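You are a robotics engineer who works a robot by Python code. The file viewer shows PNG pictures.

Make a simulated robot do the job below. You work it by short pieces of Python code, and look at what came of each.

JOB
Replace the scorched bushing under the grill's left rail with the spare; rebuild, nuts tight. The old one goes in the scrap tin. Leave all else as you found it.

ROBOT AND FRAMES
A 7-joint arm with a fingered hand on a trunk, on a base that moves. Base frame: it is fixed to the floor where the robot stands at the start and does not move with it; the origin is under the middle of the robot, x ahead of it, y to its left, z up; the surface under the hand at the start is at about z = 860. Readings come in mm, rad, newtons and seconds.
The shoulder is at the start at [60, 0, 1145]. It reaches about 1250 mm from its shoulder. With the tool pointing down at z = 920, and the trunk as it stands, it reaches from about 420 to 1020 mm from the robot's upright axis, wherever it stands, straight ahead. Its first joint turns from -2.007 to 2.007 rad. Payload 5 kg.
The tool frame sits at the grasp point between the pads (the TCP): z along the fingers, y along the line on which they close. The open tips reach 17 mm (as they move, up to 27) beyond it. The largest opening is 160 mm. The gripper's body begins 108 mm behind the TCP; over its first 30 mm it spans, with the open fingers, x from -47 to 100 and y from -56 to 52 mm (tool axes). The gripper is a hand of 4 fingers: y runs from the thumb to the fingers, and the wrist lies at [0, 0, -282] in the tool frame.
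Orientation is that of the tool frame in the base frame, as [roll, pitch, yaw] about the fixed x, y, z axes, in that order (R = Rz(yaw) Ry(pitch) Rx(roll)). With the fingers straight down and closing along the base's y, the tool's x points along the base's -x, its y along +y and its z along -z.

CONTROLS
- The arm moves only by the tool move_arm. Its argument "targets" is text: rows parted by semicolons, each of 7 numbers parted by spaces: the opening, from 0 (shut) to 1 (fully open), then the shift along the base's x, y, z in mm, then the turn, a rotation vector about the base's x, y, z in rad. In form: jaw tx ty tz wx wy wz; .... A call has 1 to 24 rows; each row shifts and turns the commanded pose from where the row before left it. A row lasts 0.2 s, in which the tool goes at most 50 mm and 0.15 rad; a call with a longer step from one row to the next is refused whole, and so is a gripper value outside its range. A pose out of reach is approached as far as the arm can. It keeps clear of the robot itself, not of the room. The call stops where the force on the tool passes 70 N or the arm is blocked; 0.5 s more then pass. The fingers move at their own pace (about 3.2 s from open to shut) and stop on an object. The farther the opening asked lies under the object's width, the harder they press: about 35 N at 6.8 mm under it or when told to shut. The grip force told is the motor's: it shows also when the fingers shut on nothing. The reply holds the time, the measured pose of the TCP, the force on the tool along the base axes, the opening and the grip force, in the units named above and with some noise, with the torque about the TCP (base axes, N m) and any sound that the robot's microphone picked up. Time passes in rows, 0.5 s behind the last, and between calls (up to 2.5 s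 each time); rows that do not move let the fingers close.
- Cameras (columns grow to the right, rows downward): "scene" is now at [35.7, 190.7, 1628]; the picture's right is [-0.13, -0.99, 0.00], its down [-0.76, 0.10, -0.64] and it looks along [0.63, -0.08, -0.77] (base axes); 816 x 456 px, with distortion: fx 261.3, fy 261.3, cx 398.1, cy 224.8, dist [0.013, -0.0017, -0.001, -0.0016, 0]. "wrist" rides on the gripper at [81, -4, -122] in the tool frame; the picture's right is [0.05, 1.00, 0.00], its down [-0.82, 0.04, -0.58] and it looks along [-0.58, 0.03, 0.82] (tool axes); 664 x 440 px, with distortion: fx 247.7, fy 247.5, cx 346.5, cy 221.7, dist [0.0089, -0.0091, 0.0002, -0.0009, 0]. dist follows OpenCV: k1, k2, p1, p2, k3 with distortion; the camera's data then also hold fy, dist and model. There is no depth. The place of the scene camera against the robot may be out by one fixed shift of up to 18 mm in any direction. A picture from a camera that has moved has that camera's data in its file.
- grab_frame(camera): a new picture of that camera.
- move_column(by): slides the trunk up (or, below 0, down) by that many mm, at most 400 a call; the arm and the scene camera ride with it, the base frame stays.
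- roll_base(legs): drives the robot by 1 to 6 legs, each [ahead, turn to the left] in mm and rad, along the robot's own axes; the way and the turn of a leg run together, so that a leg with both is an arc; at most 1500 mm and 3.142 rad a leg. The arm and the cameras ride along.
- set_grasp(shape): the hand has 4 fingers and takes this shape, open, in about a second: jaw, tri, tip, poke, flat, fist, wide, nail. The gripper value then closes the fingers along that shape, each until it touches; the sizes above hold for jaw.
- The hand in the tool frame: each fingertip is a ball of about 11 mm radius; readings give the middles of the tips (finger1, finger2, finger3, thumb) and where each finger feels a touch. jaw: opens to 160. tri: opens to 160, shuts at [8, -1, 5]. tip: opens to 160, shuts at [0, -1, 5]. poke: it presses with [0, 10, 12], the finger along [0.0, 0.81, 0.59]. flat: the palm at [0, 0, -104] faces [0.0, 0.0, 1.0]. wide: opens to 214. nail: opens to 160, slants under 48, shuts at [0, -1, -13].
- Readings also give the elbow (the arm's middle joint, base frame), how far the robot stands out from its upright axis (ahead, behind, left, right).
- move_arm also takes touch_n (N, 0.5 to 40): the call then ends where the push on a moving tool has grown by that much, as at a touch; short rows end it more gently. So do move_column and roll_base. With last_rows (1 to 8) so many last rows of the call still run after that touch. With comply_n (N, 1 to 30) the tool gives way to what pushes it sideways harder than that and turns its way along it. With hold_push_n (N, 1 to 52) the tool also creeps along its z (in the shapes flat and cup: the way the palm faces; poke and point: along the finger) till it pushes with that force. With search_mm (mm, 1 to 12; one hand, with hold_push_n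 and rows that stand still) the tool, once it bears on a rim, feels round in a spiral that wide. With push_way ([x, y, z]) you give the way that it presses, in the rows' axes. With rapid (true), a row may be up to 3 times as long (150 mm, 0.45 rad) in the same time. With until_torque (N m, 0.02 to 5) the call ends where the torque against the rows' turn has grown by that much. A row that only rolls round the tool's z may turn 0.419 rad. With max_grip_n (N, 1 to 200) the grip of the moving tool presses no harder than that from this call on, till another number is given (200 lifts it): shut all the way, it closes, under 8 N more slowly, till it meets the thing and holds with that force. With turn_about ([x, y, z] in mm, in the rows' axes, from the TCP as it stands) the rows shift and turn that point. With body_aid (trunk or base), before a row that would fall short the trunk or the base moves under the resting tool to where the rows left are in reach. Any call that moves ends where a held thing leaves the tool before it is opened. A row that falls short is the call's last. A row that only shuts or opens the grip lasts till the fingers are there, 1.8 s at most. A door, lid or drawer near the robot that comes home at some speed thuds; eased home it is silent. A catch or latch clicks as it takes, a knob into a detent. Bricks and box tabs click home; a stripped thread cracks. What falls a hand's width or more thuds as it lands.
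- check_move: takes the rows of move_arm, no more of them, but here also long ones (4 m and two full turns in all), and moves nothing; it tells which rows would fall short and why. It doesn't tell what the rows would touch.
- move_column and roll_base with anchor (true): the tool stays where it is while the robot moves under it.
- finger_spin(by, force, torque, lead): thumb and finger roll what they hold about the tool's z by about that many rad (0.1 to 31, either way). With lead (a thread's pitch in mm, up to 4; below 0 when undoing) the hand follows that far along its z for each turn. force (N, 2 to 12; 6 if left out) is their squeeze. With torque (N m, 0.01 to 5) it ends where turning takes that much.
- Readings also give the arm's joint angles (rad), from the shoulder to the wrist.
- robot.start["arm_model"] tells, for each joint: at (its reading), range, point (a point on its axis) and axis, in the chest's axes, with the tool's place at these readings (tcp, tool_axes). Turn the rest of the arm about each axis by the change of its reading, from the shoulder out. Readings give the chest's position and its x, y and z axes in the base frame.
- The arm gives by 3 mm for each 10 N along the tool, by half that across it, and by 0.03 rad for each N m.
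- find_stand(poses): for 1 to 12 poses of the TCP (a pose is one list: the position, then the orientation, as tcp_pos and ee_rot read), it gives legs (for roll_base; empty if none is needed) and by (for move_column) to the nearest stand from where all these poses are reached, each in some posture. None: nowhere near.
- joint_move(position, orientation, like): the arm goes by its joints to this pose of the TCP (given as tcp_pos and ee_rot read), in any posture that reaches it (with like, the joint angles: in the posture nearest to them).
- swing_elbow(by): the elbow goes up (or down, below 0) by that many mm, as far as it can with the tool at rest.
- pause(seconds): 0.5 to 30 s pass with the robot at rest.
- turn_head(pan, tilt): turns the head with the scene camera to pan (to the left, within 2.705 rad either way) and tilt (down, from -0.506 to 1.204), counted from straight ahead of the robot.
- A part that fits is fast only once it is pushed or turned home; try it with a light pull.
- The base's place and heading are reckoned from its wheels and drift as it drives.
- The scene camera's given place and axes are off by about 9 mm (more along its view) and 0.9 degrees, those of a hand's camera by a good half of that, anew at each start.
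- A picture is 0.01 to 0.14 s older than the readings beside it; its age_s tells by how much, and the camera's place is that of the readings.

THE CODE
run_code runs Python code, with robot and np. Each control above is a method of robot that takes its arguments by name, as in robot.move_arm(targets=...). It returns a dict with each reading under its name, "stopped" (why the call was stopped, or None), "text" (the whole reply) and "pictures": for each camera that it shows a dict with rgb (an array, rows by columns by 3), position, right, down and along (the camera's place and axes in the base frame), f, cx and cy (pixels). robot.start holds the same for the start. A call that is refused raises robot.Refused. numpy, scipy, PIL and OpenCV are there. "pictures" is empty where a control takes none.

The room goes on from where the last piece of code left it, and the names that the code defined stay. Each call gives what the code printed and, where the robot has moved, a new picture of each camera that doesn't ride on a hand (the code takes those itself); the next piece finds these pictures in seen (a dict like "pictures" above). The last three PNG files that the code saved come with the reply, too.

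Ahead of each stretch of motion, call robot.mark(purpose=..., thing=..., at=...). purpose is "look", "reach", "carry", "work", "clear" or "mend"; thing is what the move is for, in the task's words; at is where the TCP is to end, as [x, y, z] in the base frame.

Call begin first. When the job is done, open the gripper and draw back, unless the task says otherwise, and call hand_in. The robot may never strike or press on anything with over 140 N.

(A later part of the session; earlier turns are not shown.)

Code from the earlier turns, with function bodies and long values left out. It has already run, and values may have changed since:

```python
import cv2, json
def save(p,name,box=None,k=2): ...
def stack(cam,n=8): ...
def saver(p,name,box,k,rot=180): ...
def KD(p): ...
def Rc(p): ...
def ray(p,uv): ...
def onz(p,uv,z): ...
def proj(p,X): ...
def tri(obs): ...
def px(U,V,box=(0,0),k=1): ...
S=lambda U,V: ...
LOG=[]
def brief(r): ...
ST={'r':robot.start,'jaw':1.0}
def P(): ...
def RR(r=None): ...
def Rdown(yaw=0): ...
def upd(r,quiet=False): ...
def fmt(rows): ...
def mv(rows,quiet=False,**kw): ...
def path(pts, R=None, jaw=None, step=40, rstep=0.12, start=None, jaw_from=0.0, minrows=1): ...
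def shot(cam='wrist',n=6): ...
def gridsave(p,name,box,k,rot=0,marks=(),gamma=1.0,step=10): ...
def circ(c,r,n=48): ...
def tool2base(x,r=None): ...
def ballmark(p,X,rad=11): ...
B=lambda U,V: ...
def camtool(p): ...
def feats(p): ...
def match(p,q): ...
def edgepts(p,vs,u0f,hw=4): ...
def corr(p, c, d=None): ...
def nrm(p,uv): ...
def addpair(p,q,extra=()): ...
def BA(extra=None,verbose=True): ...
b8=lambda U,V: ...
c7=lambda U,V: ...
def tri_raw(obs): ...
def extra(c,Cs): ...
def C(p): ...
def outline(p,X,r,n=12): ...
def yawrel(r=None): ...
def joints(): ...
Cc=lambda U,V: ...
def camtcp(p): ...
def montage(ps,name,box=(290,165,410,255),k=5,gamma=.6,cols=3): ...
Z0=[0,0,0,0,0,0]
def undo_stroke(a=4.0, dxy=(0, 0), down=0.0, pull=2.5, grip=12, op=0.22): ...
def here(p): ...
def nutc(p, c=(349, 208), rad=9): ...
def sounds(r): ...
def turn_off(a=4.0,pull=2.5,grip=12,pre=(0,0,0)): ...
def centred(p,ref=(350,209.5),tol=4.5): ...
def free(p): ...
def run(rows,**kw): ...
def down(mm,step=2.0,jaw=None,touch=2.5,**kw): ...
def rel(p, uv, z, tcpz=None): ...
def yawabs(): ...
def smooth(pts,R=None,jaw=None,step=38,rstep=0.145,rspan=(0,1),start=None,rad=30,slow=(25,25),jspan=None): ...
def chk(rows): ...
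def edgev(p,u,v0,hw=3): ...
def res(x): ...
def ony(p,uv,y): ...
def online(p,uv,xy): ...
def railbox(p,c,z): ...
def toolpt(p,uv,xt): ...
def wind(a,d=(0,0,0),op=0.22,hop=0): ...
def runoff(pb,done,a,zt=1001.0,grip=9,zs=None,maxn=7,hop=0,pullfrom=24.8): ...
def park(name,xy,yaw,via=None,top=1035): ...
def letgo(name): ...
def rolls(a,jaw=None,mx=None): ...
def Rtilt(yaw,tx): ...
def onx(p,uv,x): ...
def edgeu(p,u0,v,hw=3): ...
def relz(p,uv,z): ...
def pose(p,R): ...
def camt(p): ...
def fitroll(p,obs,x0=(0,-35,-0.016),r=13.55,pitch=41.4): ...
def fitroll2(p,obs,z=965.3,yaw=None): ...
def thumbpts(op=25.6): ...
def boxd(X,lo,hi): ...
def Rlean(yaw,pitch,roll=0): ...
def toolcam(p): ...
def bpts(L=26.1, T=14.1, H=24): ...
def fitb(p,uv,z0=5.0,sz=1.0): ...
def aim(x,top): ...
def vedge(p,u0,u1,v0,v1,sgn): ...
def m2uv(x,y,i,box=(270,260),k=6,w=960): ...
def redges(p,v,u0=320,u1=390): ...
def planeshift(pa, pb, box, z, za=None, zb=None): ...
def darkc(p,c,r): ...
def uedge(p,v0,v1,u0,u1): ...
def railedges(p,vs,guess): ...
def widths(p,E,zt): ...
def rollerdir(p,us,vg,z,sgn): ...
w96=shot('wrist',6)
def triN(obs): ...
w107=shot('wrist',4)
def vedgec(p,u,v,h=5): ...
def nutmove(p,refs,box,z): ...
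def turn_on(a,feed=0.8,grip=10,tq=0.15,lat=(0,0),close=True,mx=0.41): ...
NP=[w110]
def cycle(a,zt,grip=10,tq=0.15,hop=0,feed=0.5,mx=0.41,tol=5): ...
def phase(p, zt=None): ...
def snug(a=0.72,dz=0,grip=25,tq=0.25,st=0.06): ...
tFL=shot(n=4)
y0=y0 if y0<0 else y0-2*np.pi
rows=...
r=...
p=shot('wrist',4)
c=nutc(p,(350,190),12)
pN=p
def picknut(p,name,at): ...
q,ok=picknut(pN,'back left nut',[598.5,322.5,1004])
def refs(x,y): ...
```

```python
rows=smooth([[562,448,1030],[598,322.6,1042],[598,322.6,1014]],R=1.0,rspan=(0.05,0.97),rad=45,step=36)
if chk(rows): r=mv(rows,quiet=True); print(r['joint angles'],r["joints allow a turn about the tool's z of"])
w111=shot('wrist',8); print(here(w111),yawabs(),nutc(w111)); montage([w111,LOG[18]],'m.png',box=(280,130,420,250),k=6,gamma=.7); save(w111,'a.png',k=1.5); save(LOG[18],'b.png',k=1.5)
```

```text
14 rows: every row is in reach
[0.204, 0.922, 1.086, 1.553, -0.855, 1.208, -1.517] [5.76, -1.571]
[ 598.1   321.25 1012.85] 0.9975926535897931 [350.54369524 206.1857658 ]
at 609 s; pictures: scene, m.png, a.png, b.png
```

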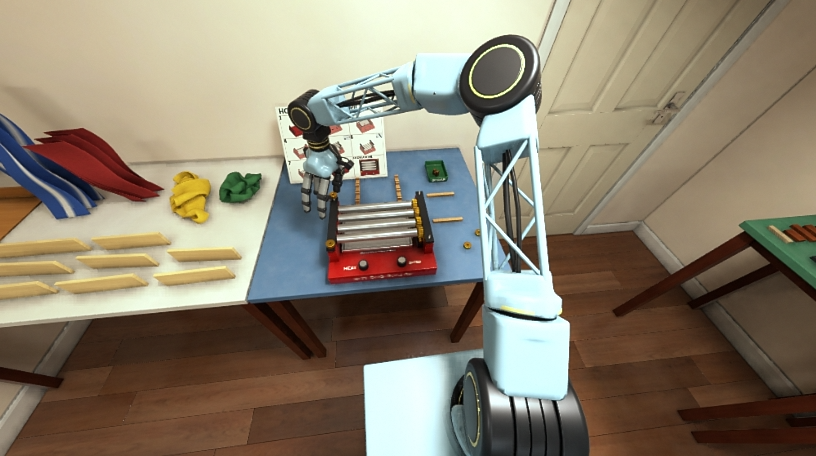

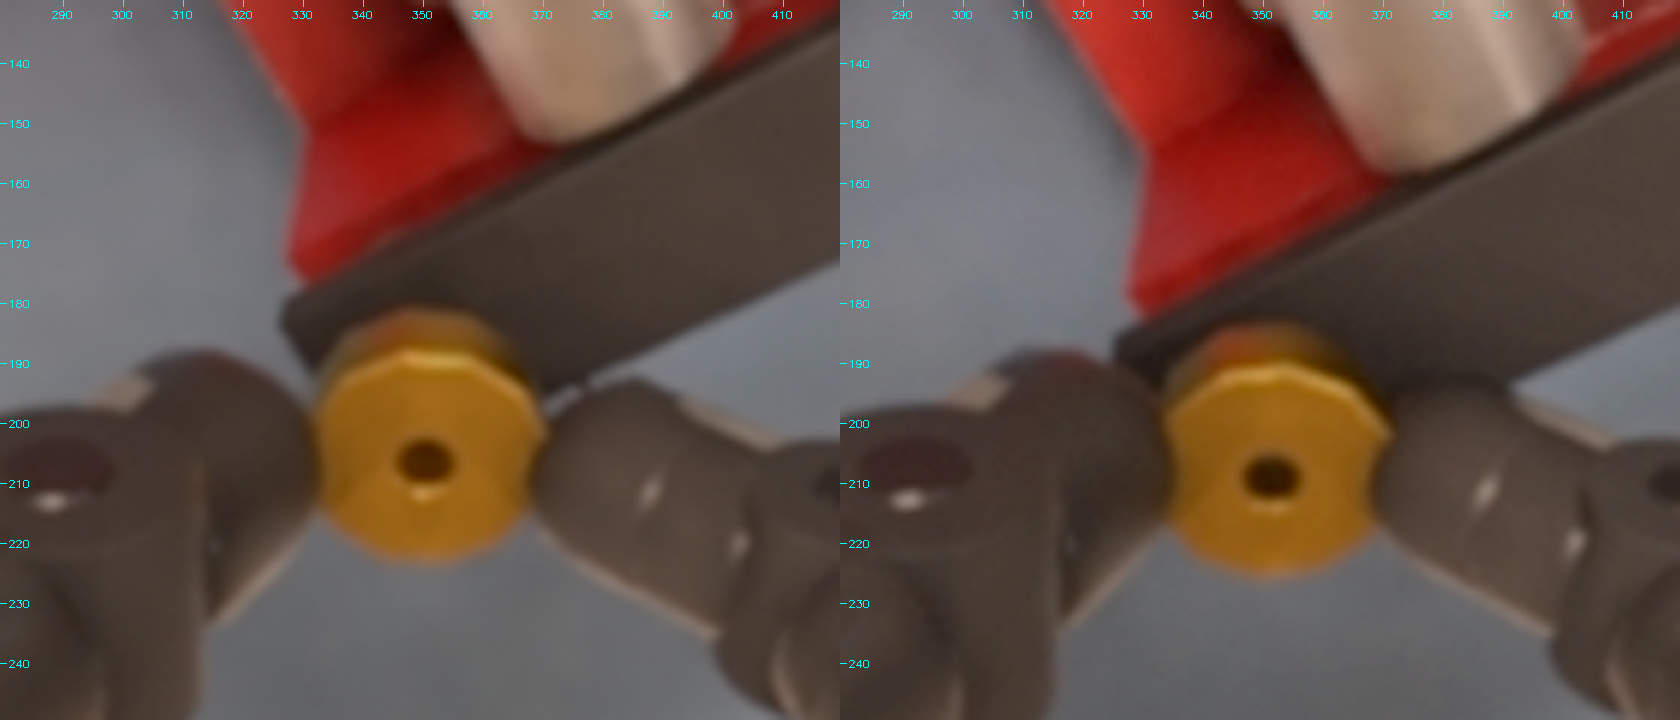

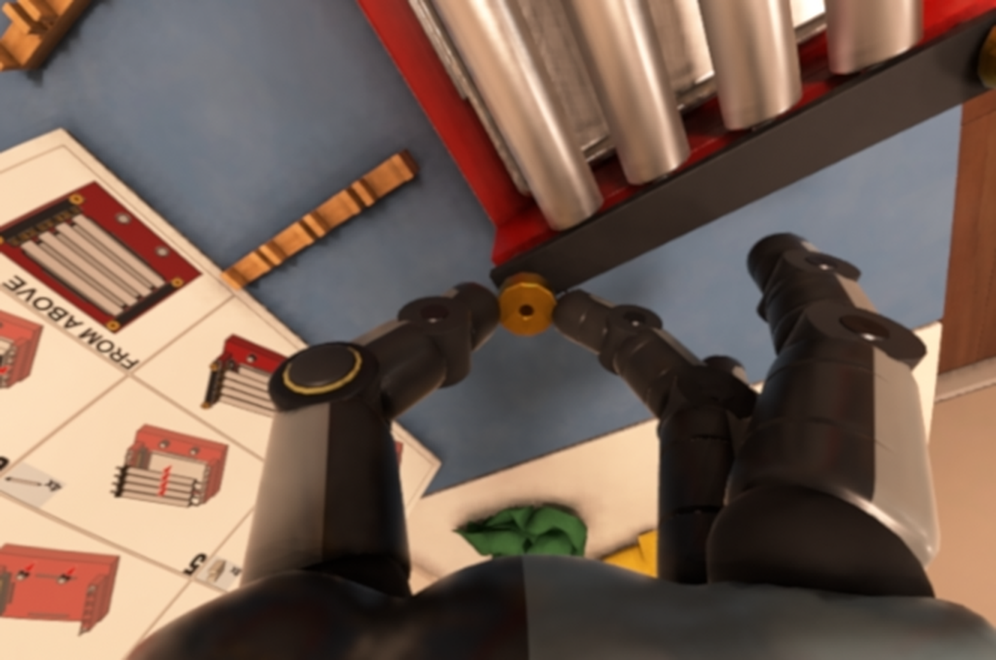

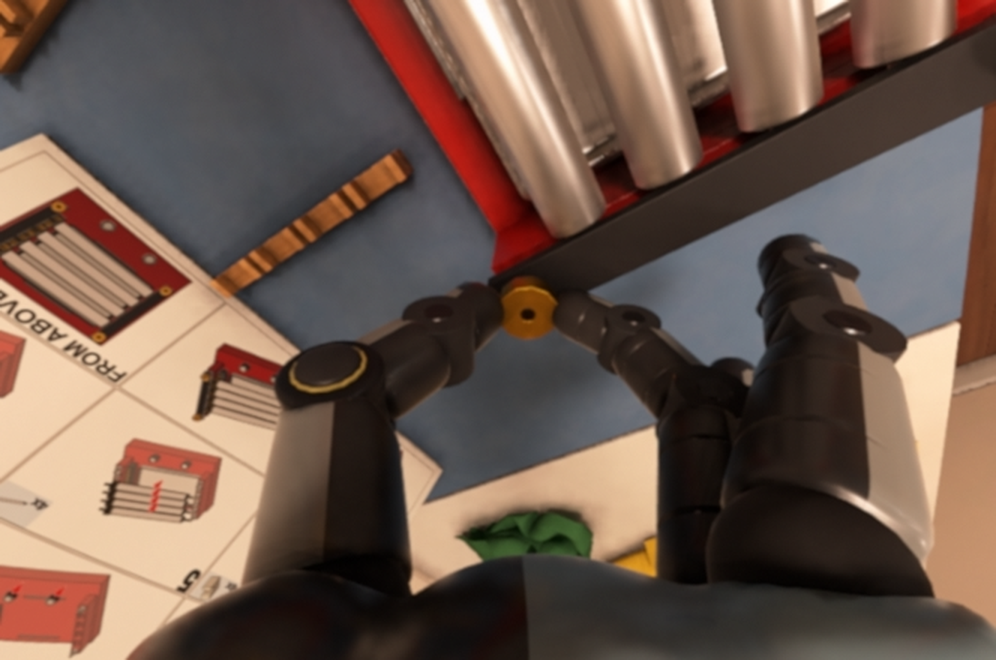

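```python
def featmove(p,q,pairs):
    n1=rel(q,nutc(q),here(q)[2]-8.5)[:2]; n0=rel(p,nutc(p),here(p)[2]-9)[:2]; o=[]
    for a,b,z in pairs:
        m=(rel(p,a,z)-rel(q,b,z))[:2]+n1-n0; o.append(m); print('  z',z,m.round(1))
    return np.mean(o,0)
print(featmove(w111,LOG[18],[((327.2,172.5),(327.3,178.4),957),((330.9,151.5),(331,155.3),905),((326.9,179.2),(325.5,185.8),969)]))
print(nutmove(w111,(14,16,18),(596,625,292,318),957))
print(nutmove(w111,(14,16,18),(585,625,250,290),905))
c=rel(w111,(325.8,183.5),977); print('rail corner',c.round(1),'stud',(c[:2]+[-13,13]).round(1),'nut',rel(w111,nutc(w111),here(w111)[2]-9).round(1))
```

```text
z 957 [1.6 1.8]
  z 905 [1.5 1.6]
  z 969 [0.7 2.4]
[1.26911394 1.93346211]
  ref 14 [1.1 0.9] 0.94
  ref 16 [1.8 1.8] 0.94
  ref 18 [2.2 2.6] 0.94
[1.68900472 1.74416909]
  ref 14 [2.6 2.4] 0.92
  ref 16 [ 2.8 10.3] 0.88
  ref 18 [ 3.2 10.6] 0.85
[2.85567139 7.74416909]
rail corner [ 13.6 -10.8 -35.9] stud [0.6 2.2] nut [-0.4  0.7 -9. ]
at 609 s; pictures: none, as the robot has not moved
```

```python
robot.mark(purpose='work',thing='back left nut (start it on its stud and screw it down)',at=[599.3,323,1000])
r=mv([[0,1.0,1.1,-3.3,0,0,0]],touch_n=2,quiet=True)
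w112=shot('wrist',8); print(here(w112),r['stopped']); m=nutmove(w112,(14,16,18),(596,625,292,318),957); print(m)
if np.abs(m).max()<2:
    k=0.7 if np.abs(m).max()>0.6 else 0
    r=mv([[0,m[0]*k,m[1]*k,0,0,0,0]]+[[0,0,0,-1.2,0,0,0]]*8,touch_n=2)
    w113=shot('wrist',6); print(here(w113),nutc(w113)); m=nutmove(w113,(14,16,18),(596,625,292,318),957); print(m)
    montage([w113,LOG[18]],'m.png',box=(300,160,400,240),k=8,gamma=.7)
```

```text
[ 598.4  324.1 1010.8] None
  ref 14 [ 0.8 -0.5] 0.94
  ref 16 [1.4 0.4] 0.93
  ref 18 [1.4 0.8] 0.94
[1.19622385 0.22792767]
stopped=stopped in row 7: the force on the tool changed by as much as was asked; the commanded pose now lies on the row's line, as far along as the tool got | time=612.0 | tcp_pos=[600.6, 324.2, 1003.9] | ee_rot=[3.142, -0.003, -2.139] | contact_force=[-0.1, -0.8, -0.8] | moment=[0.03, -0.03, -0.01] | finger_gap=23.3 | finger_force=11.7
    fingertips: [[30.2, 95.0, 4.0], [0.3, 20.6, 6.3], [-30.5, 93.8, 4.5], [0.1, -24.0, 3.6]] ; touch: [-, [0.8, 12.3, 5.1], -, [2.1, -13.5, 5.9]] ; joints allow a turn about the tool's z of: [5.76, -1.571]
[ 600.   323.8 1003.9] [350.43350348 205.53400636]
  ref 14 [ 0.4 -0.3] 0.95
  ref 16 [0.5 0.6] 0.95
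  ref 18 [1. 1.] 0.95
[0.63747738 0.45653416]
at 612 s; pictures: scene, m.png
```

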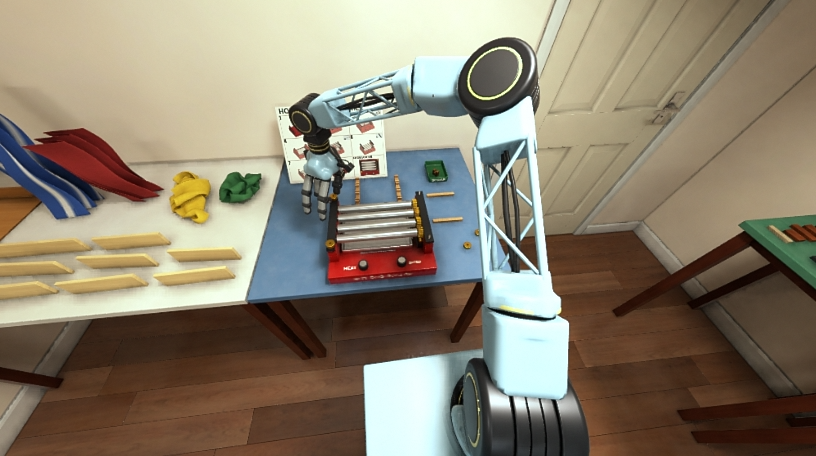

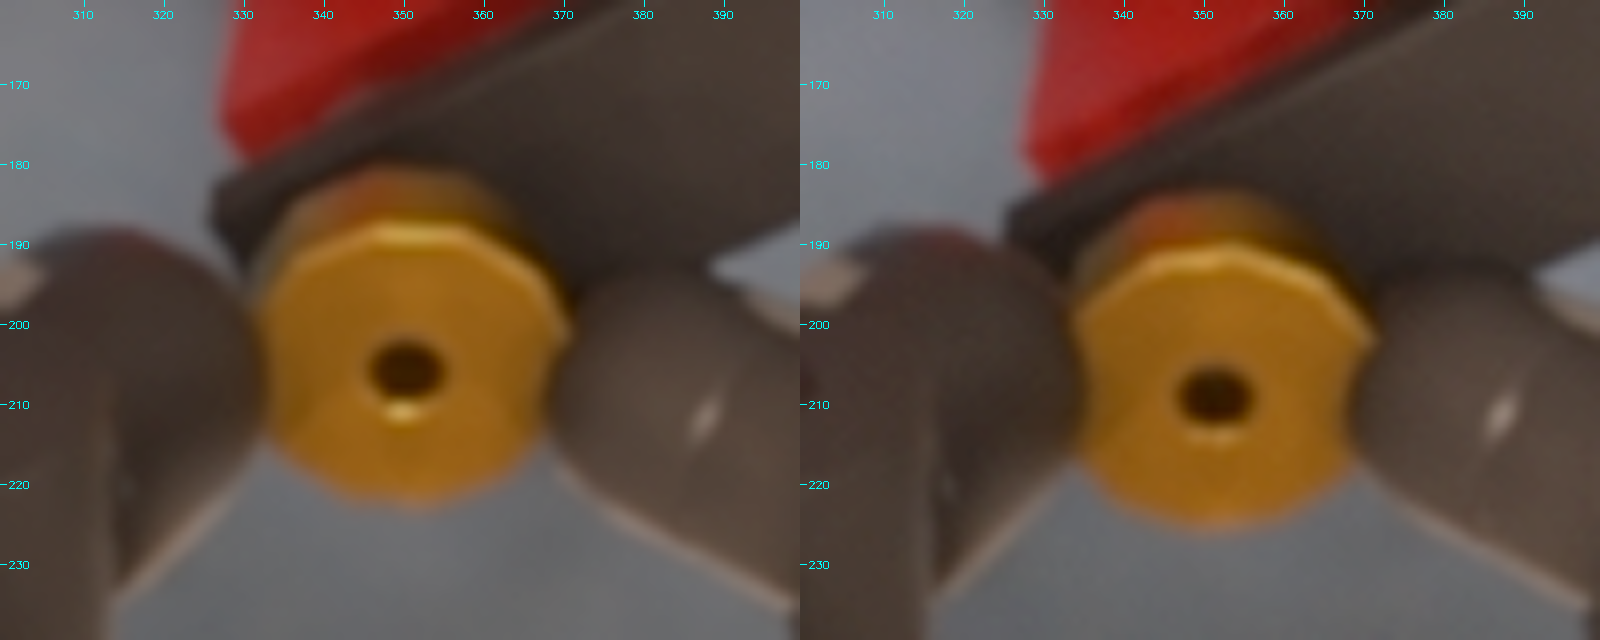

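```python
NP=[w113]; p=turn_on(4.3,feed=1.0,grip=12,close=False,tq=0.12); NP.append(p); TOT=4.3
ok=not p['r']['stopped']
for zt in (1001.6,1000.9):
    if not ok: break
    ok=cycle(5.0,zt,tq=0.12); TOT+=5.0; print(TOT,yawabs())
montage(NP[-6:],'m.png',box=(310,175,390,240),k=7)
```

```text
turned: j7 2.255 at [ 598.   324.1 1003.5] f [-1.4, -3.1, -1.4] M [-0.02, 0.01, 0.03] gap 23.4 11.3 nut [352.5 206.7] stop None []
  wound: yaw 1.70 j7 -2.154 at [ 598.2  324.6 1003. ] f [-0.1, -0.9, -0.6] nut [350.2 205.4] stop None []
  turned: j7 2.274 at [ 597.2  323.5 1001.6] f [-2.0, -3.0, -0.3] M [-0.02, 0.01, 0.0] gap 22.4 10.1 nut [352.6 207.3] stop None []
9.3 -3.307592653589793
  wound: yaw 1.70 j7 -2.154 at [ 597.6  324.3 1001. ] f [-0.5, 0.1, -0.1] nut [350.5 206.1] stop None []
  turned: j7 2.271 at [ 599.6  323.  1000.7] f [-2.7, -2.0, -0.2] M [-0.01, 0.03, 0.03] gap 21.2 9.7 nut [351.4 208.3] stop None []
14.3 -3.305592653589793
at 635 s; pictures: scene, m.png
```

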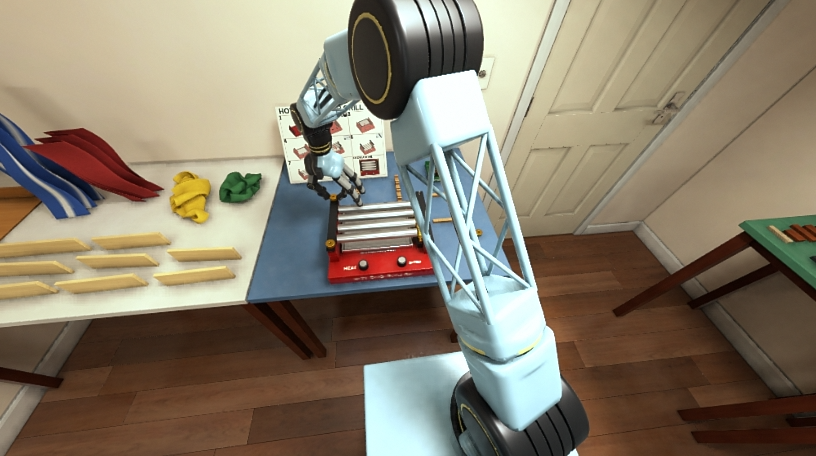

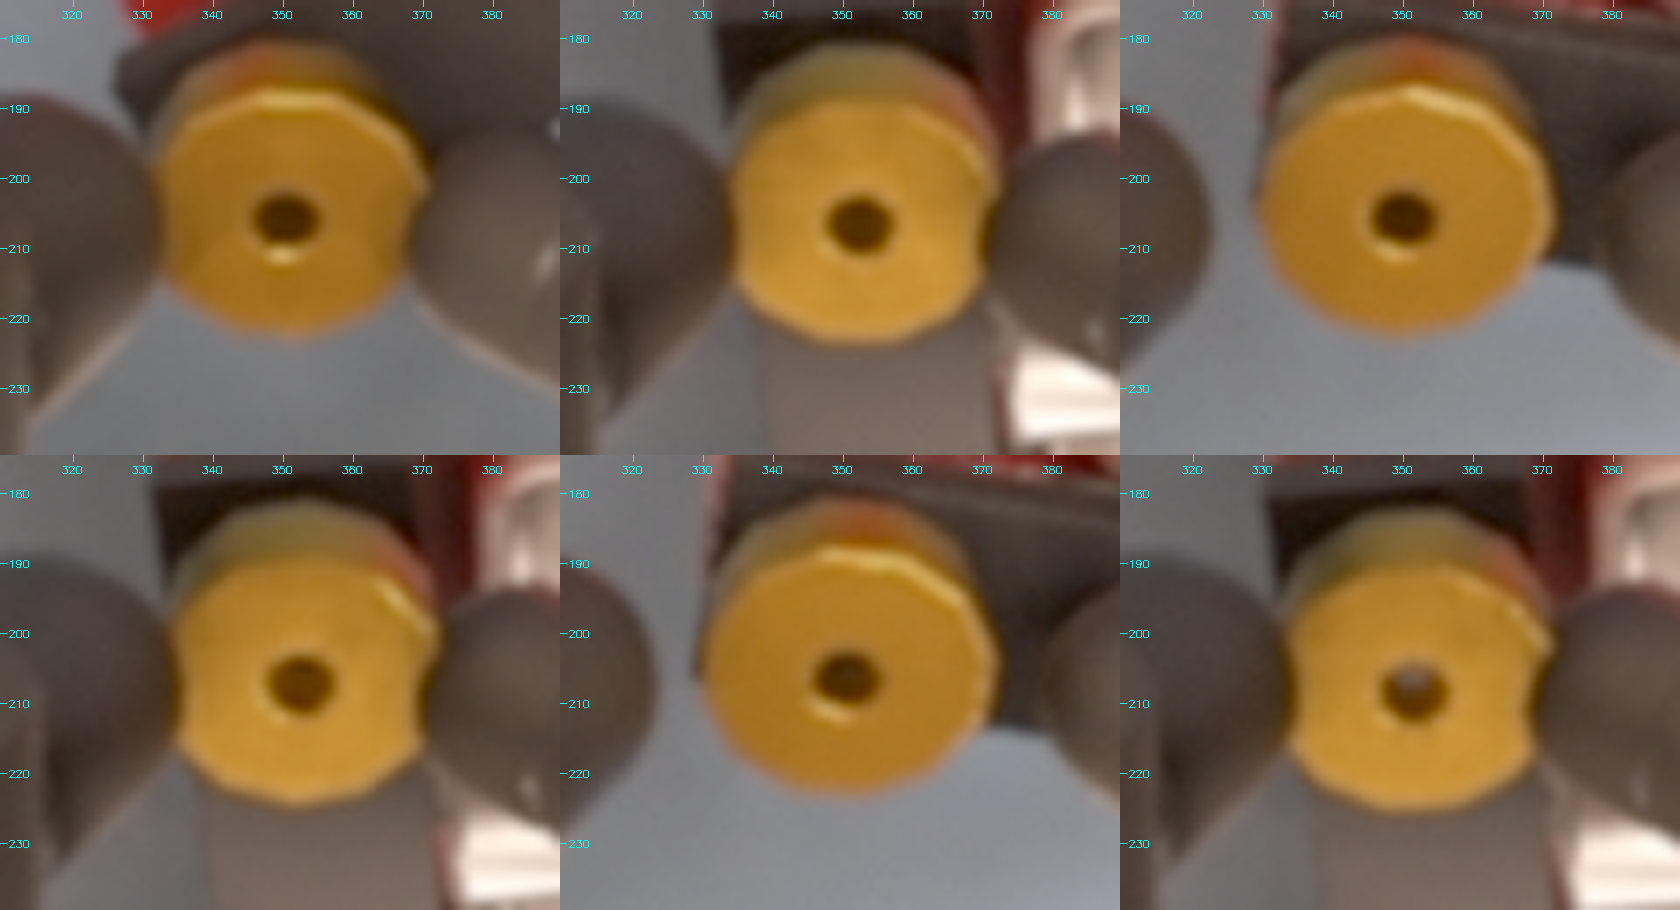

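```python
for zt in (1000.2,999.7):
    ok=cycle(5.0,zt,grip=14,tq=0.075,feed=0.3); TOT+=5.0; print(TOT,yawabs())
    if not ok: break
montage(NP[-4:],'m.png',box=(310,175,390,240),k=6,cols=4)
```

```text
wound: yaw 1.71 j7 -2.157 at [ 598.   324.2 1000.4] f [-0.1, 0.8, -0.8] nut [350.5 205.4] stop None []
  turned: j7 2.272 at [598.  321.4 999.3] f [-0.9, -2.3, -0.5] M [0.0, 0.06, -0.01] gap 21.5 14.2 nut [350.9 207.6] stop None []
19.3 -3.305592653589793
  wound: yaw 1.70 j7 -2.152 at [ 598.8  324.1 1000. ] f [0.6, 0.0, -1.0] nut [351.4 206.3] stop None []
  turned: j7 2.278 at [597.2 324.  999. ] f [-3.5, -2.5, -0.3] M [0.02, 0.01, -0.01] gap 22.2 14.1 nut [351.5 205.8] stop None []
24.3 -3.308592653589793
at 653 s; pictures: scene, m.png
```

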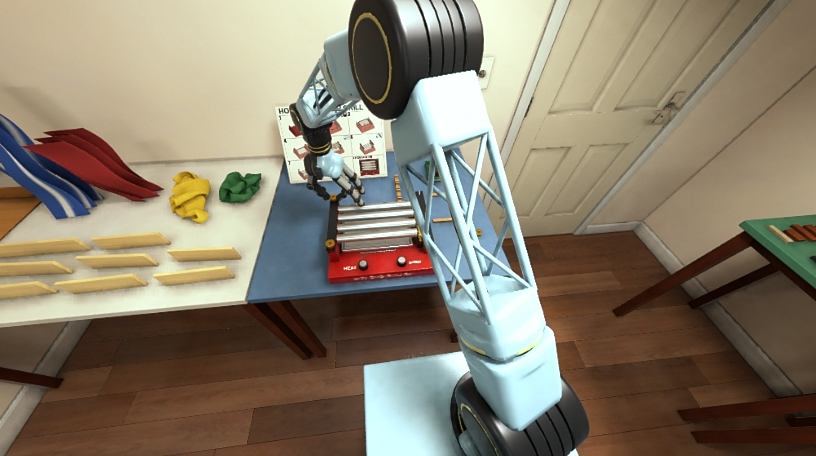

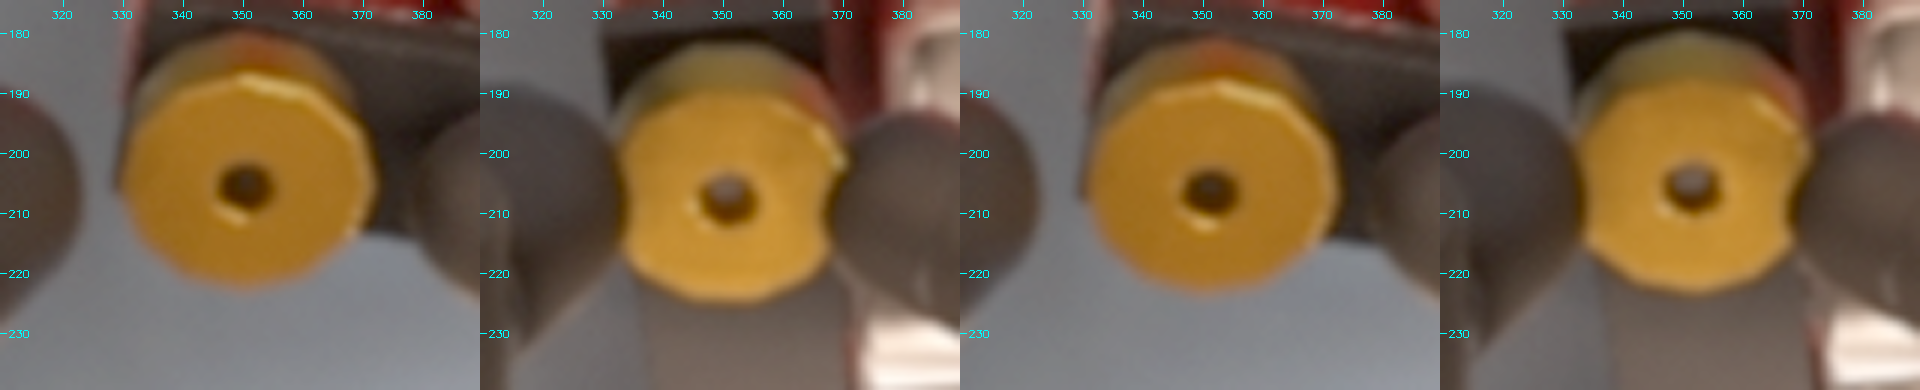

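```python
ok=cycle(5.0,999.3,grip=14,tq=0.075,feed=0.3,mx=0.3); print(yawabs())
montage(NP[-2:]+[LOG[10],LOG[11]],'m.png',box=(310,175,390,240),k=6,cols=4)
```

```text
wound: yaw 1.70 j7 -2.15 at [ 597.6  323.2 1000.2] f [0.2, 0.2, -0.1] nut [349.8 204.7] stop None []
  turned: j7 2.271 at [ 601.3  319.2 1007.6] f [-2.3, -4.2, 1.1] M [-0.03, 0.06, 0.04] gap 14.9 14.3 nut [344.4 206.1] stop stopped in row 20: the torque grew by the amount asked; the commanded pose is now the measured one []
-3.299592653589793
at 663 s; pictures: scene, m.png
```

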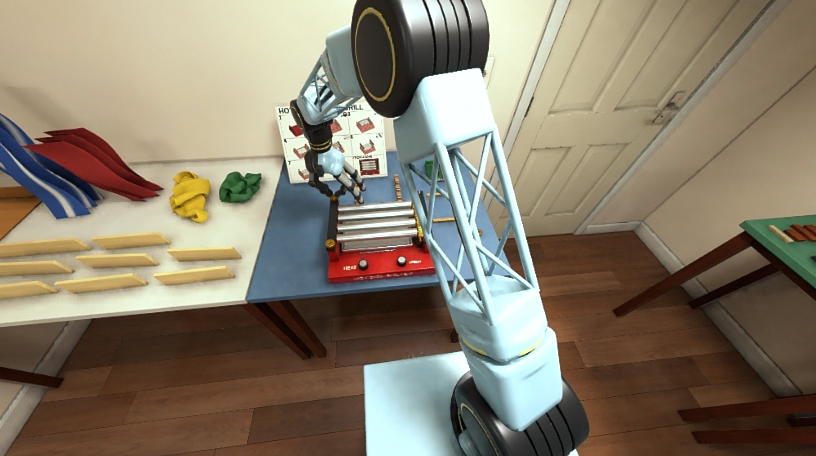

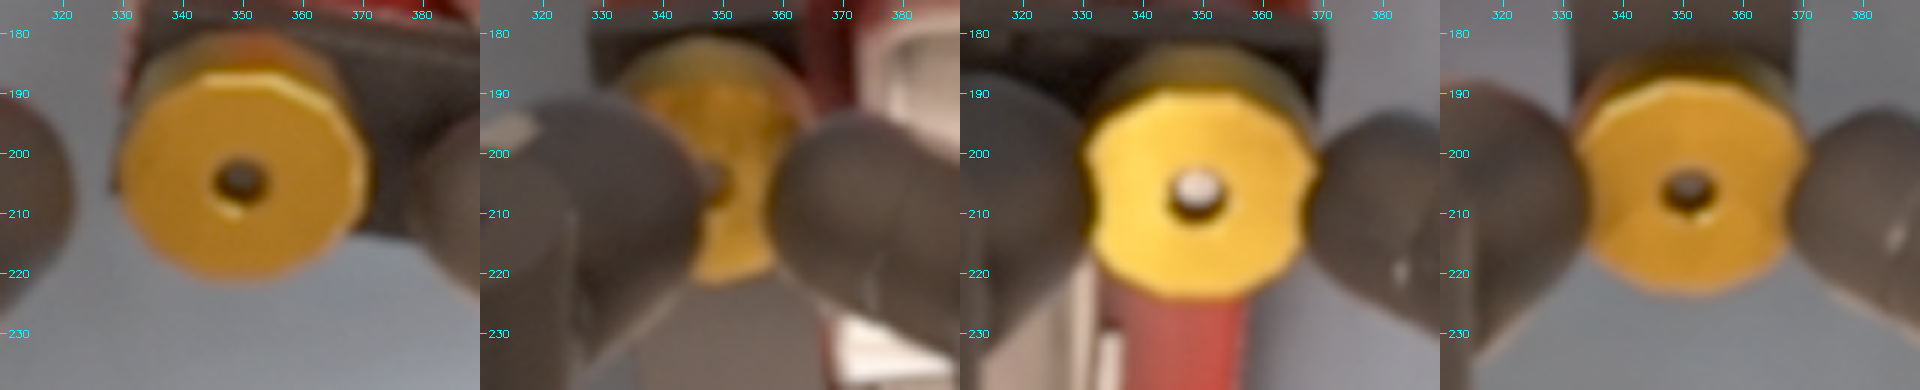

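```python
r=mv([[0.22,*Z0],[0.22,-1.3,1.6,-1,0,0,0.14],[0.22,-1.2,1.5,-2,0,0,0.14],[0.22,-0.5,0.6,-3,0,0,0.13],[0.22,0,0,-3,0,0,0.13]],touch_n=3); p=shot(n=4); NP.append(p); print(here(p),nutc(p),yawabs(),rel(p,nutc(p),990.3).round(1),phase(p,9))
montage([p,LOG[9],LOG[13]],'m.png',box=(310,175,390,240),k=7)
```

```text
stopped=None | time=665.9 | tcp_pos=[599.1, 323.7, 996.1] | ee_rot=[3.138, -0.012, 0.381] | contact_force=[0.2, 0.2, 0.0] | moment=[-0.02, -0.01, -0.01] | finger_gap=34.6 | finger_force=0.0
    fingertips: [[30.0, 123.7, -15.3], [0.5, 29.1, 6.2], [-30.1, 124.9, -14.5], [0.1, -29.3, 3.9]] ; joints allow a turn about the tool's z of: [2.094, -5.411]
[598.95 324.5  996.35] [352.13317885 210.14852809] -2.7605926535897933 [-0.6 -2.2 -6.1] (-0.031, 0.08)
at 666 s; pictures: scene, m.png
```

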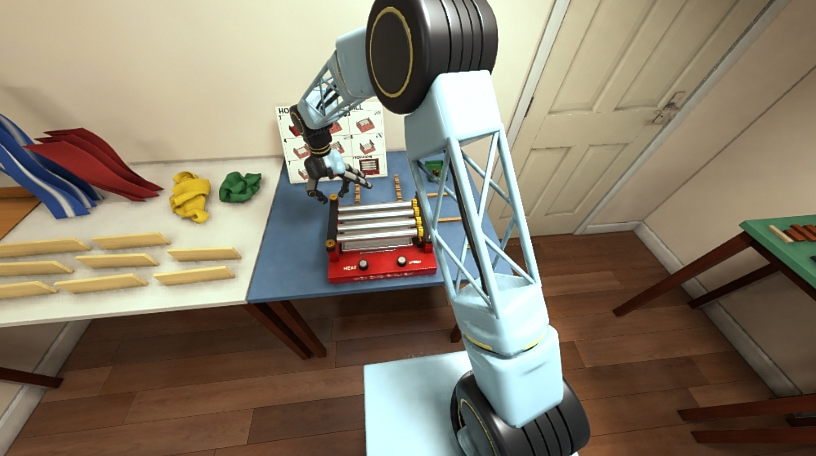

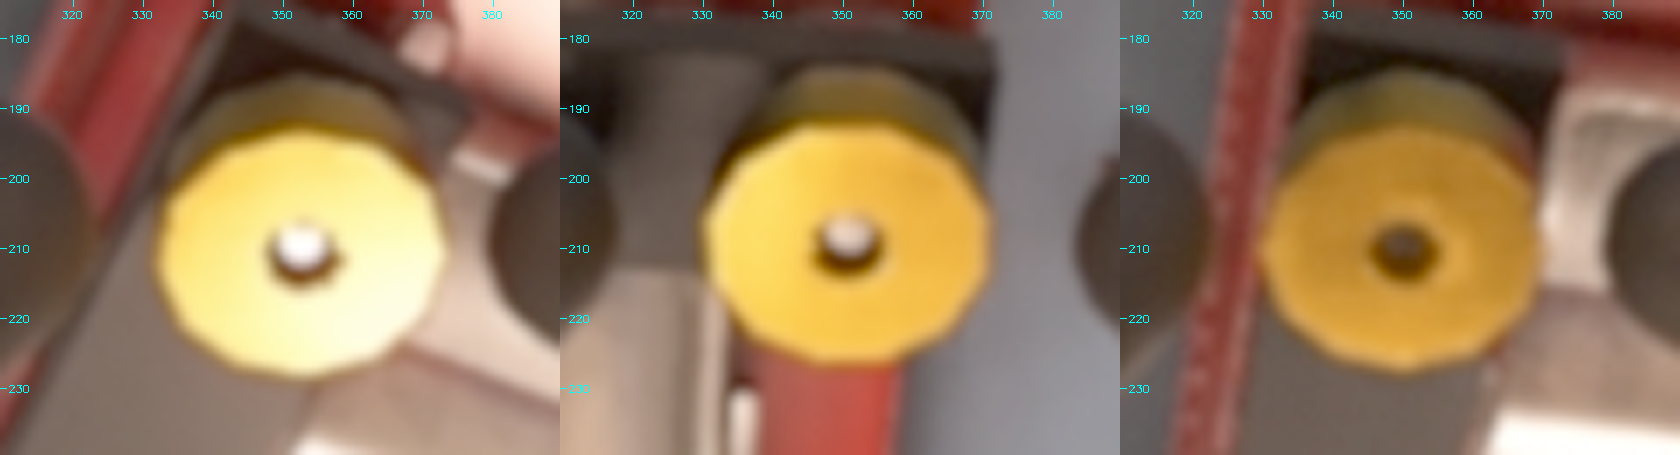

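```python
def snug(a=0.78,d=(0,0,0),grip=25,tq=0.22,st=0.06):
    rows=([[ST['jaw'],*d,0,0,0]] if np.any(d) else [])+[[0,*Z0],[0,*Z0]]
    r=mv(rows,quiet=True,max_grip_n=grip); y0=yawabs(); m0=r['moment']; print('  grip',r['finger_gap'],r['finger_force'],r['contact_force'],m0,r['tcp_pos'])
    pa=shot(n=4)
    r=mv([[0,0,0,0,0,0,-st]]*int(round(a/st)),quiet=True,until_torque=tq); p=shot(n=4); NP.extend([pa,p])
    print(f"  snug: turned {(y0-yawabs()+np.pi)%(2*np.pi)-np.pi:.2f} at {here(p).round(1)} f {r['contact_force']} M {r['moment']} gap {r['finger_gap']} {r['finger_force']} nut {nutc(p).round(1)} phase {phase(pa)} -> {phase(p)} stop {r['stopped']}",sounds(r))
    return p
p=snug(d=(-0.1,-0.9,-1.2))
montage(NP[-2:],'m.png',box=(310,175,390,240),k=8)
```

```text
grip 21.9 24.6 [2.0, -0.9, 0.0] [-0.01, -0.04, -0.11] [599.4, 323.1, 995.5]
  snug: turned 0.36 at [599.3 323.4 996.1] f [-0.1, -1.0, 0.3] M [-0.08, -0.01, 0.23] gap 20.7 25.5 nut [352.1 211.1] phase (-0.055, 0.16) -> (-0.07, 0.2) stop stopped in row 7: the torque grew by the amount asked; the commanded pose is now the measured one []
at 671 s; pictures: scene, m.png
```

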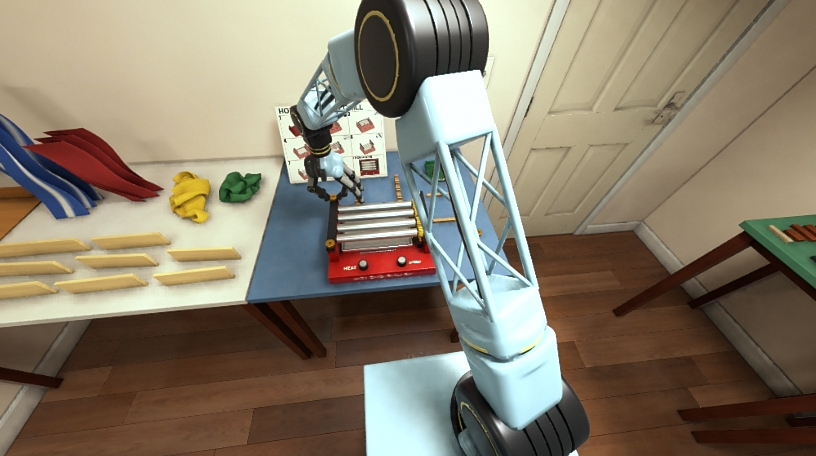

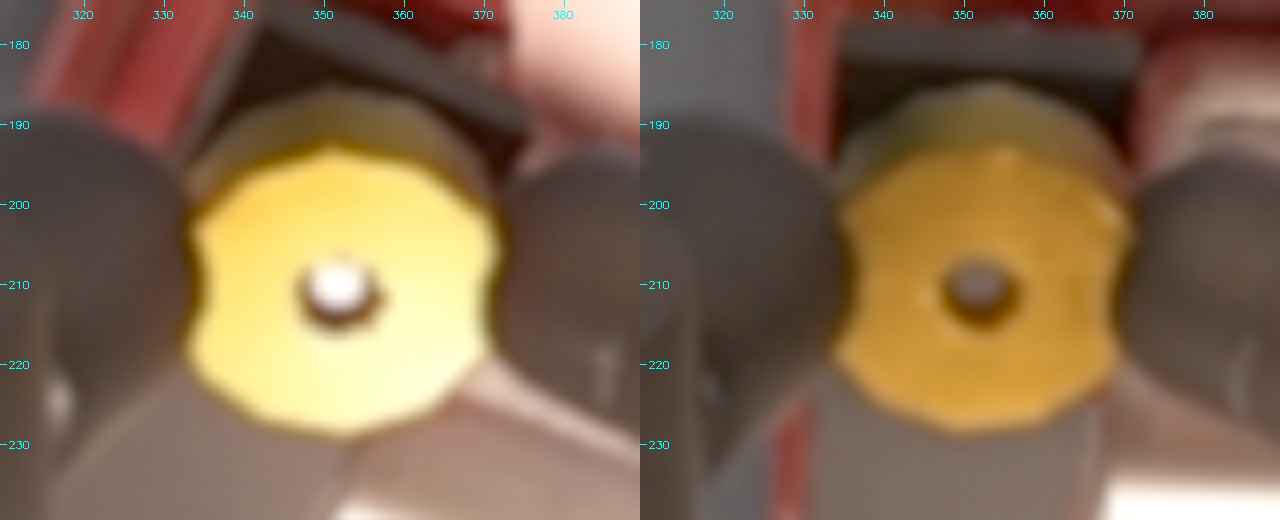

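```python
robot.mark(purpose='clear',thing='back left nut',at=[599,323,1020])
r=mv([[0.22,*Z0],[0.22,0,0,7,0,0,0],[0.22,0,0,14,0,0,0]],quiet=True); print(r['contact_force'],sounds(r))
tBL=shot(n=4); print(phase(tBL,27))
robot.mark(purpose='reach',thing='back right nut',at=[481.5,-185.5,879])
y0=yawabs(); y0=y0 if y0<0 else y0-2*np.pi; print(y0)
rows=smooth([[590,280,1040],[484,-180,1025],[481.5,-185.5,900]],R=yawabs()+(0.0-y0),jaw=0.22,rspan=(0,0.9),rad=70,step=38,rstep=0.149)
if chk(rows): r=run(rows,quiet=True)
p=shot('wrist',4); print(here(p),yawabs(),r['joint angles']); gridsave(p,'a.png',(290,140,410,250),6,gamma=.8)
c=nutc(p,(350,190),12); print(c,[rel(p,c,z).round(1) for z in (870.5,874)]); pN=p
```

```text
[0.3, 0.0, 0.0] []
(-0.043, 0.14)
-3.1235926535897933
24 rows: every row is in reach
[ 480.1 -189.3  901.2] -0.0005926535897932243 [0.909, 0.661, 0.702, 2.049, -0.672, 0.684, -1.325]
[354.55070655 191.96606831] [array([  1.4,   3.9, -30.7]), array([ -0.5,   3.7, -27.2])]
at 679 s; pictures: scene, a.png
```

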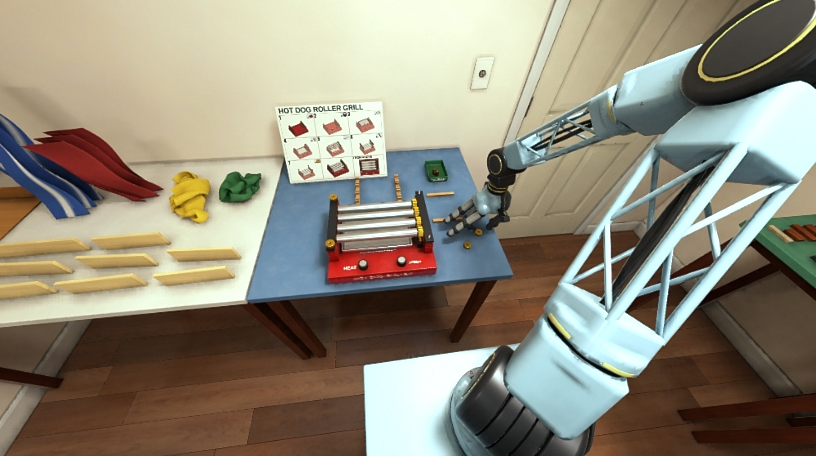

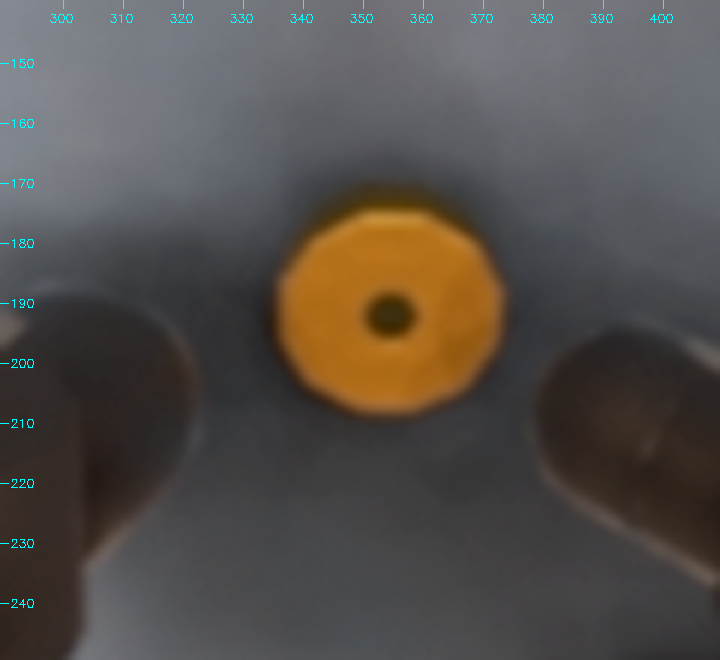

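```python
q,ok=picknut(pN,'back right nut',[594,21.7,1004]); montage([q,w107],'m.png',box=(310,175,390,240),k=7)
rows=smooth([[486,-178,1010],[594,21.7,1048],[594,21.7,1015]],R=0.75,rspan=(0.1,0.9),rad=50,step=38)
chk(rows); save(LOG[66],'a.png',k=1.5)
```

```text
down [ 481.4 -184.6  879.2] [349.7 206.7] [ 0.   0.2 -7.9] None
held [ 482.  -186.3  896.7] [349.3 207. ] 22.5 12.5 []
11 rows: every row is in reach
at 682 s; pictures: scene, m.png, a.png
```

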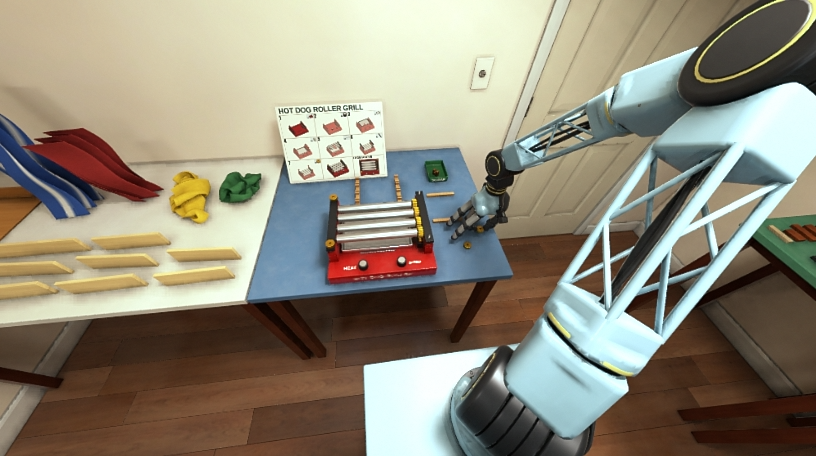

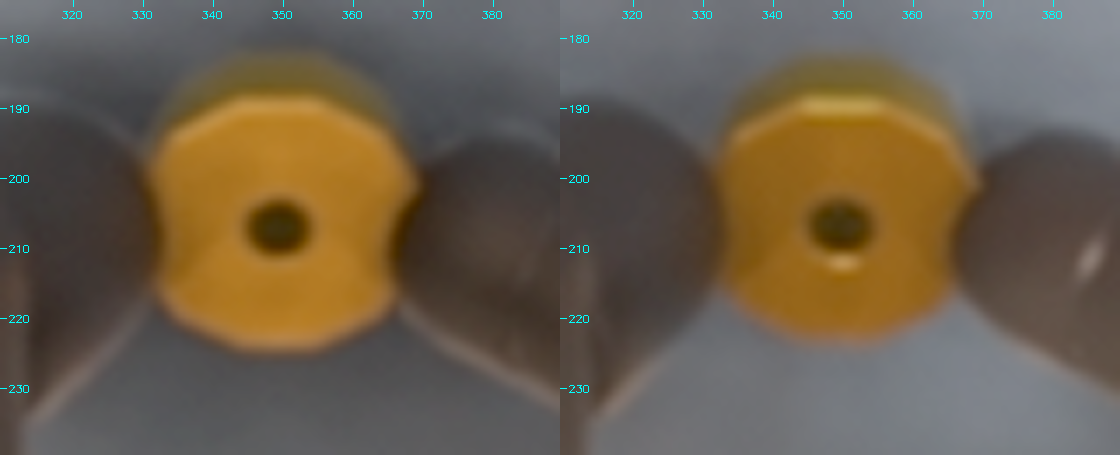

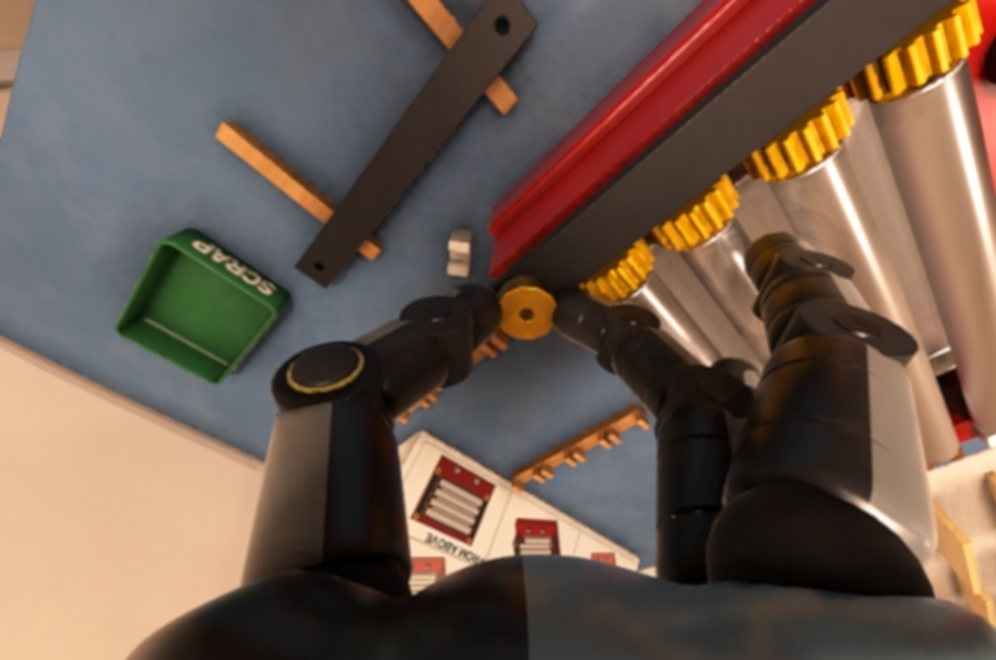

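```python
r=mv(rows,quiet=True); print(r['joint angles'],r["joints allow a turn about the tool's z of"])
w114=shot('wrist',8); print(here(w114),yawabs(),nutc(w114)); montage([w114,LOG[66]],'m.png',box=(290,120,430,240),k=6,gamma=.7)
print(nutmove(w114,(64,66,68),(596,622,-6,14),957))
print(nutmove(w114,(64,66,68),(520,585,34,52),983))
```

```text
[0.665, 0.719, 0.983, 1.789, -0.698, 1.038, -1.717] [6.109, -1.571]
[ 592.2    23.2  1014.55] 0.7445926535897935 [348.4375158  206.05533555]
  ref 64 [10.9  3.1] 0.59
  ref 66 [10.8  3.6] 0.59
  ref 68 [11.1  3.7] 0.58
[10.95653243  3.48368132]
  ref 64 [3.4 4.1] 0.73
  ref 66 [ 3.3 -0.4] 0.78
  ref 68 [ 3.6 -0.3] 0.75
[3.45653243 1.15034799]
at 685 s; pictures: scene, m.png
```

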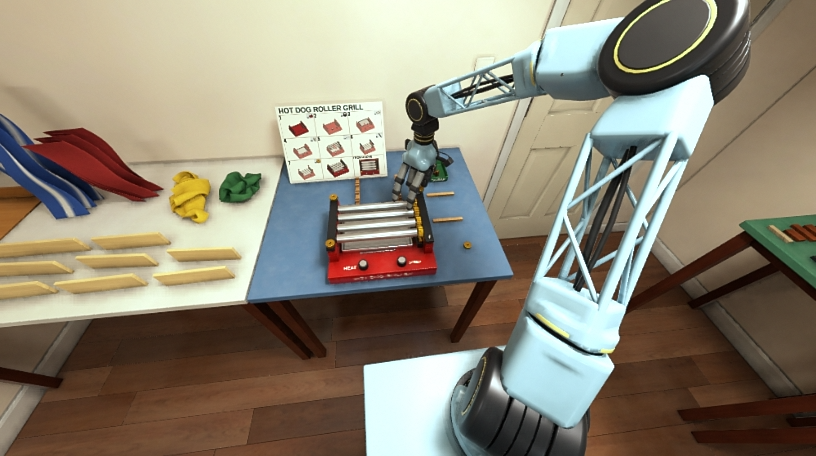

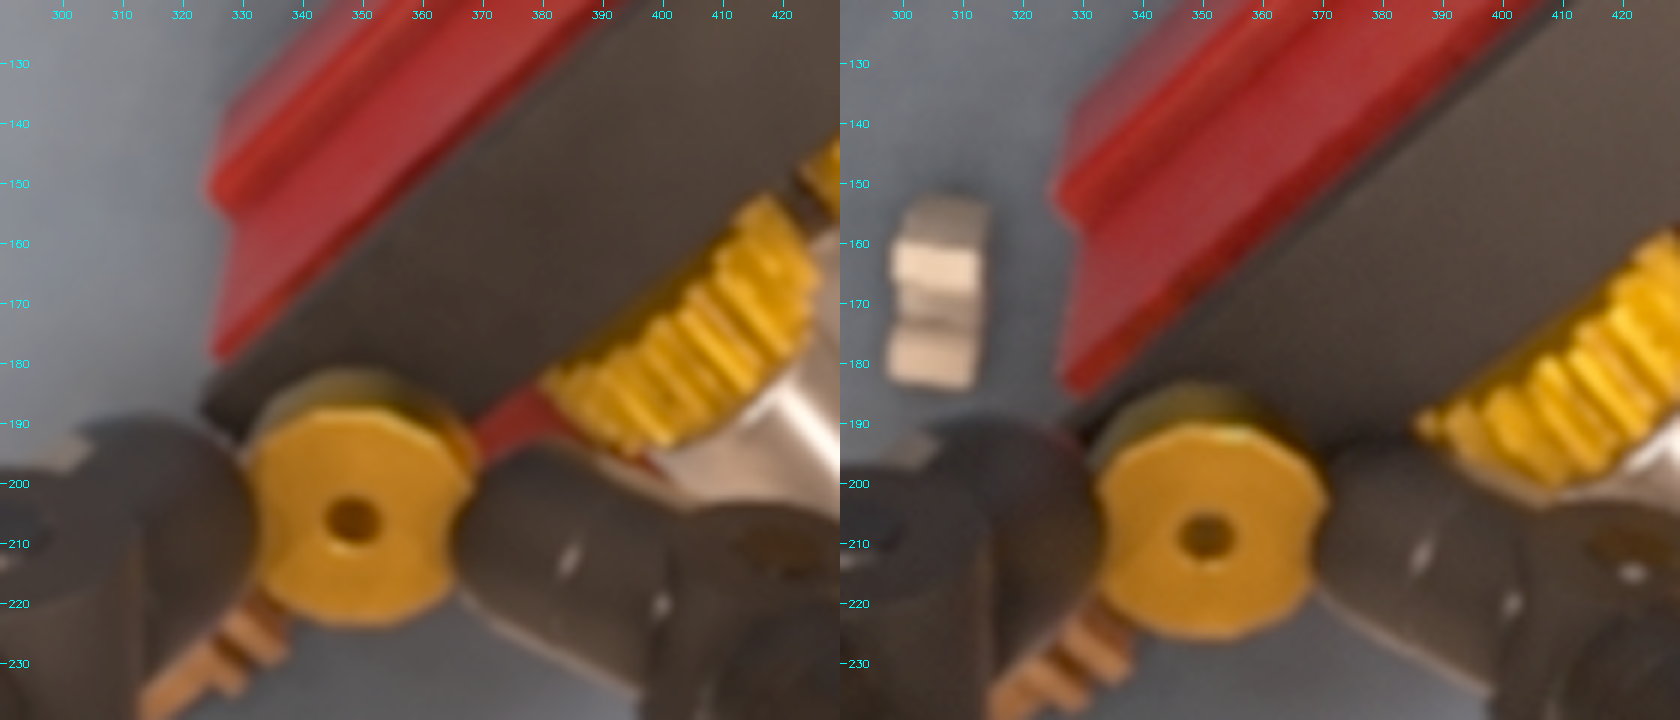

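```python
print(featmove(w114,LOG[66],[((324,151),(325,152),903),((328.5,157.5),(330,158.5),905),((324.8,178.2),(326,182.3),957)]))
print(nutmove(w114,(64,66,68),(585,618,-14,8),903) )
p=w114
inner=[(u,vedgec(p,u,np.interp(u,[368,380],[190.5,182]),4)) for u in (371,374,377)]
c=rel(p,(322.7,188.3),977); print('rail corner',c.round(1),'stud',(c[:2]+[-13,13]).round(1),'inner edge',[rel(p,uv,977).round(1) for uv in inner],'nut',rel(p,nutc(p),here(p)[2]-9).round(1))
gridsave(w96,'a.png',(335,0,400,35),12,gamma=.6,step=5); print(rel(w96,(362.8,11),988).round(1),rel(w96,(362.3,15),977).round(1),here(w96))
```

```text
z 903 [3.1 1.9]
  z 905 [3.6 2. ]
  z 957 [3.2 2.2]
[3.30187366 2.05356589]
  ref 64 [3.4 2.1] 0.8
  ref 66 [3.3 2.1] 0.85
  ref 68 [3.6 2.2] 0.84
[3.45653243 2.15034799]
rail corner [ 15.6 -12.5 -37.5] stud [2.6 0.5] inner edge [array([-10.1,  12.8, -37.5]), array([-12.9,  13. , -37.5]), array([-15.5,  13.3, -37.5])] nut [ 0.6 -0.3 -9. ]
[ 97.6  -2.9 -24.1] [ 97.   -3.2 -35.1] [ 495.95   24.35 1012.15]
at 685 s; pictures: a.png
```

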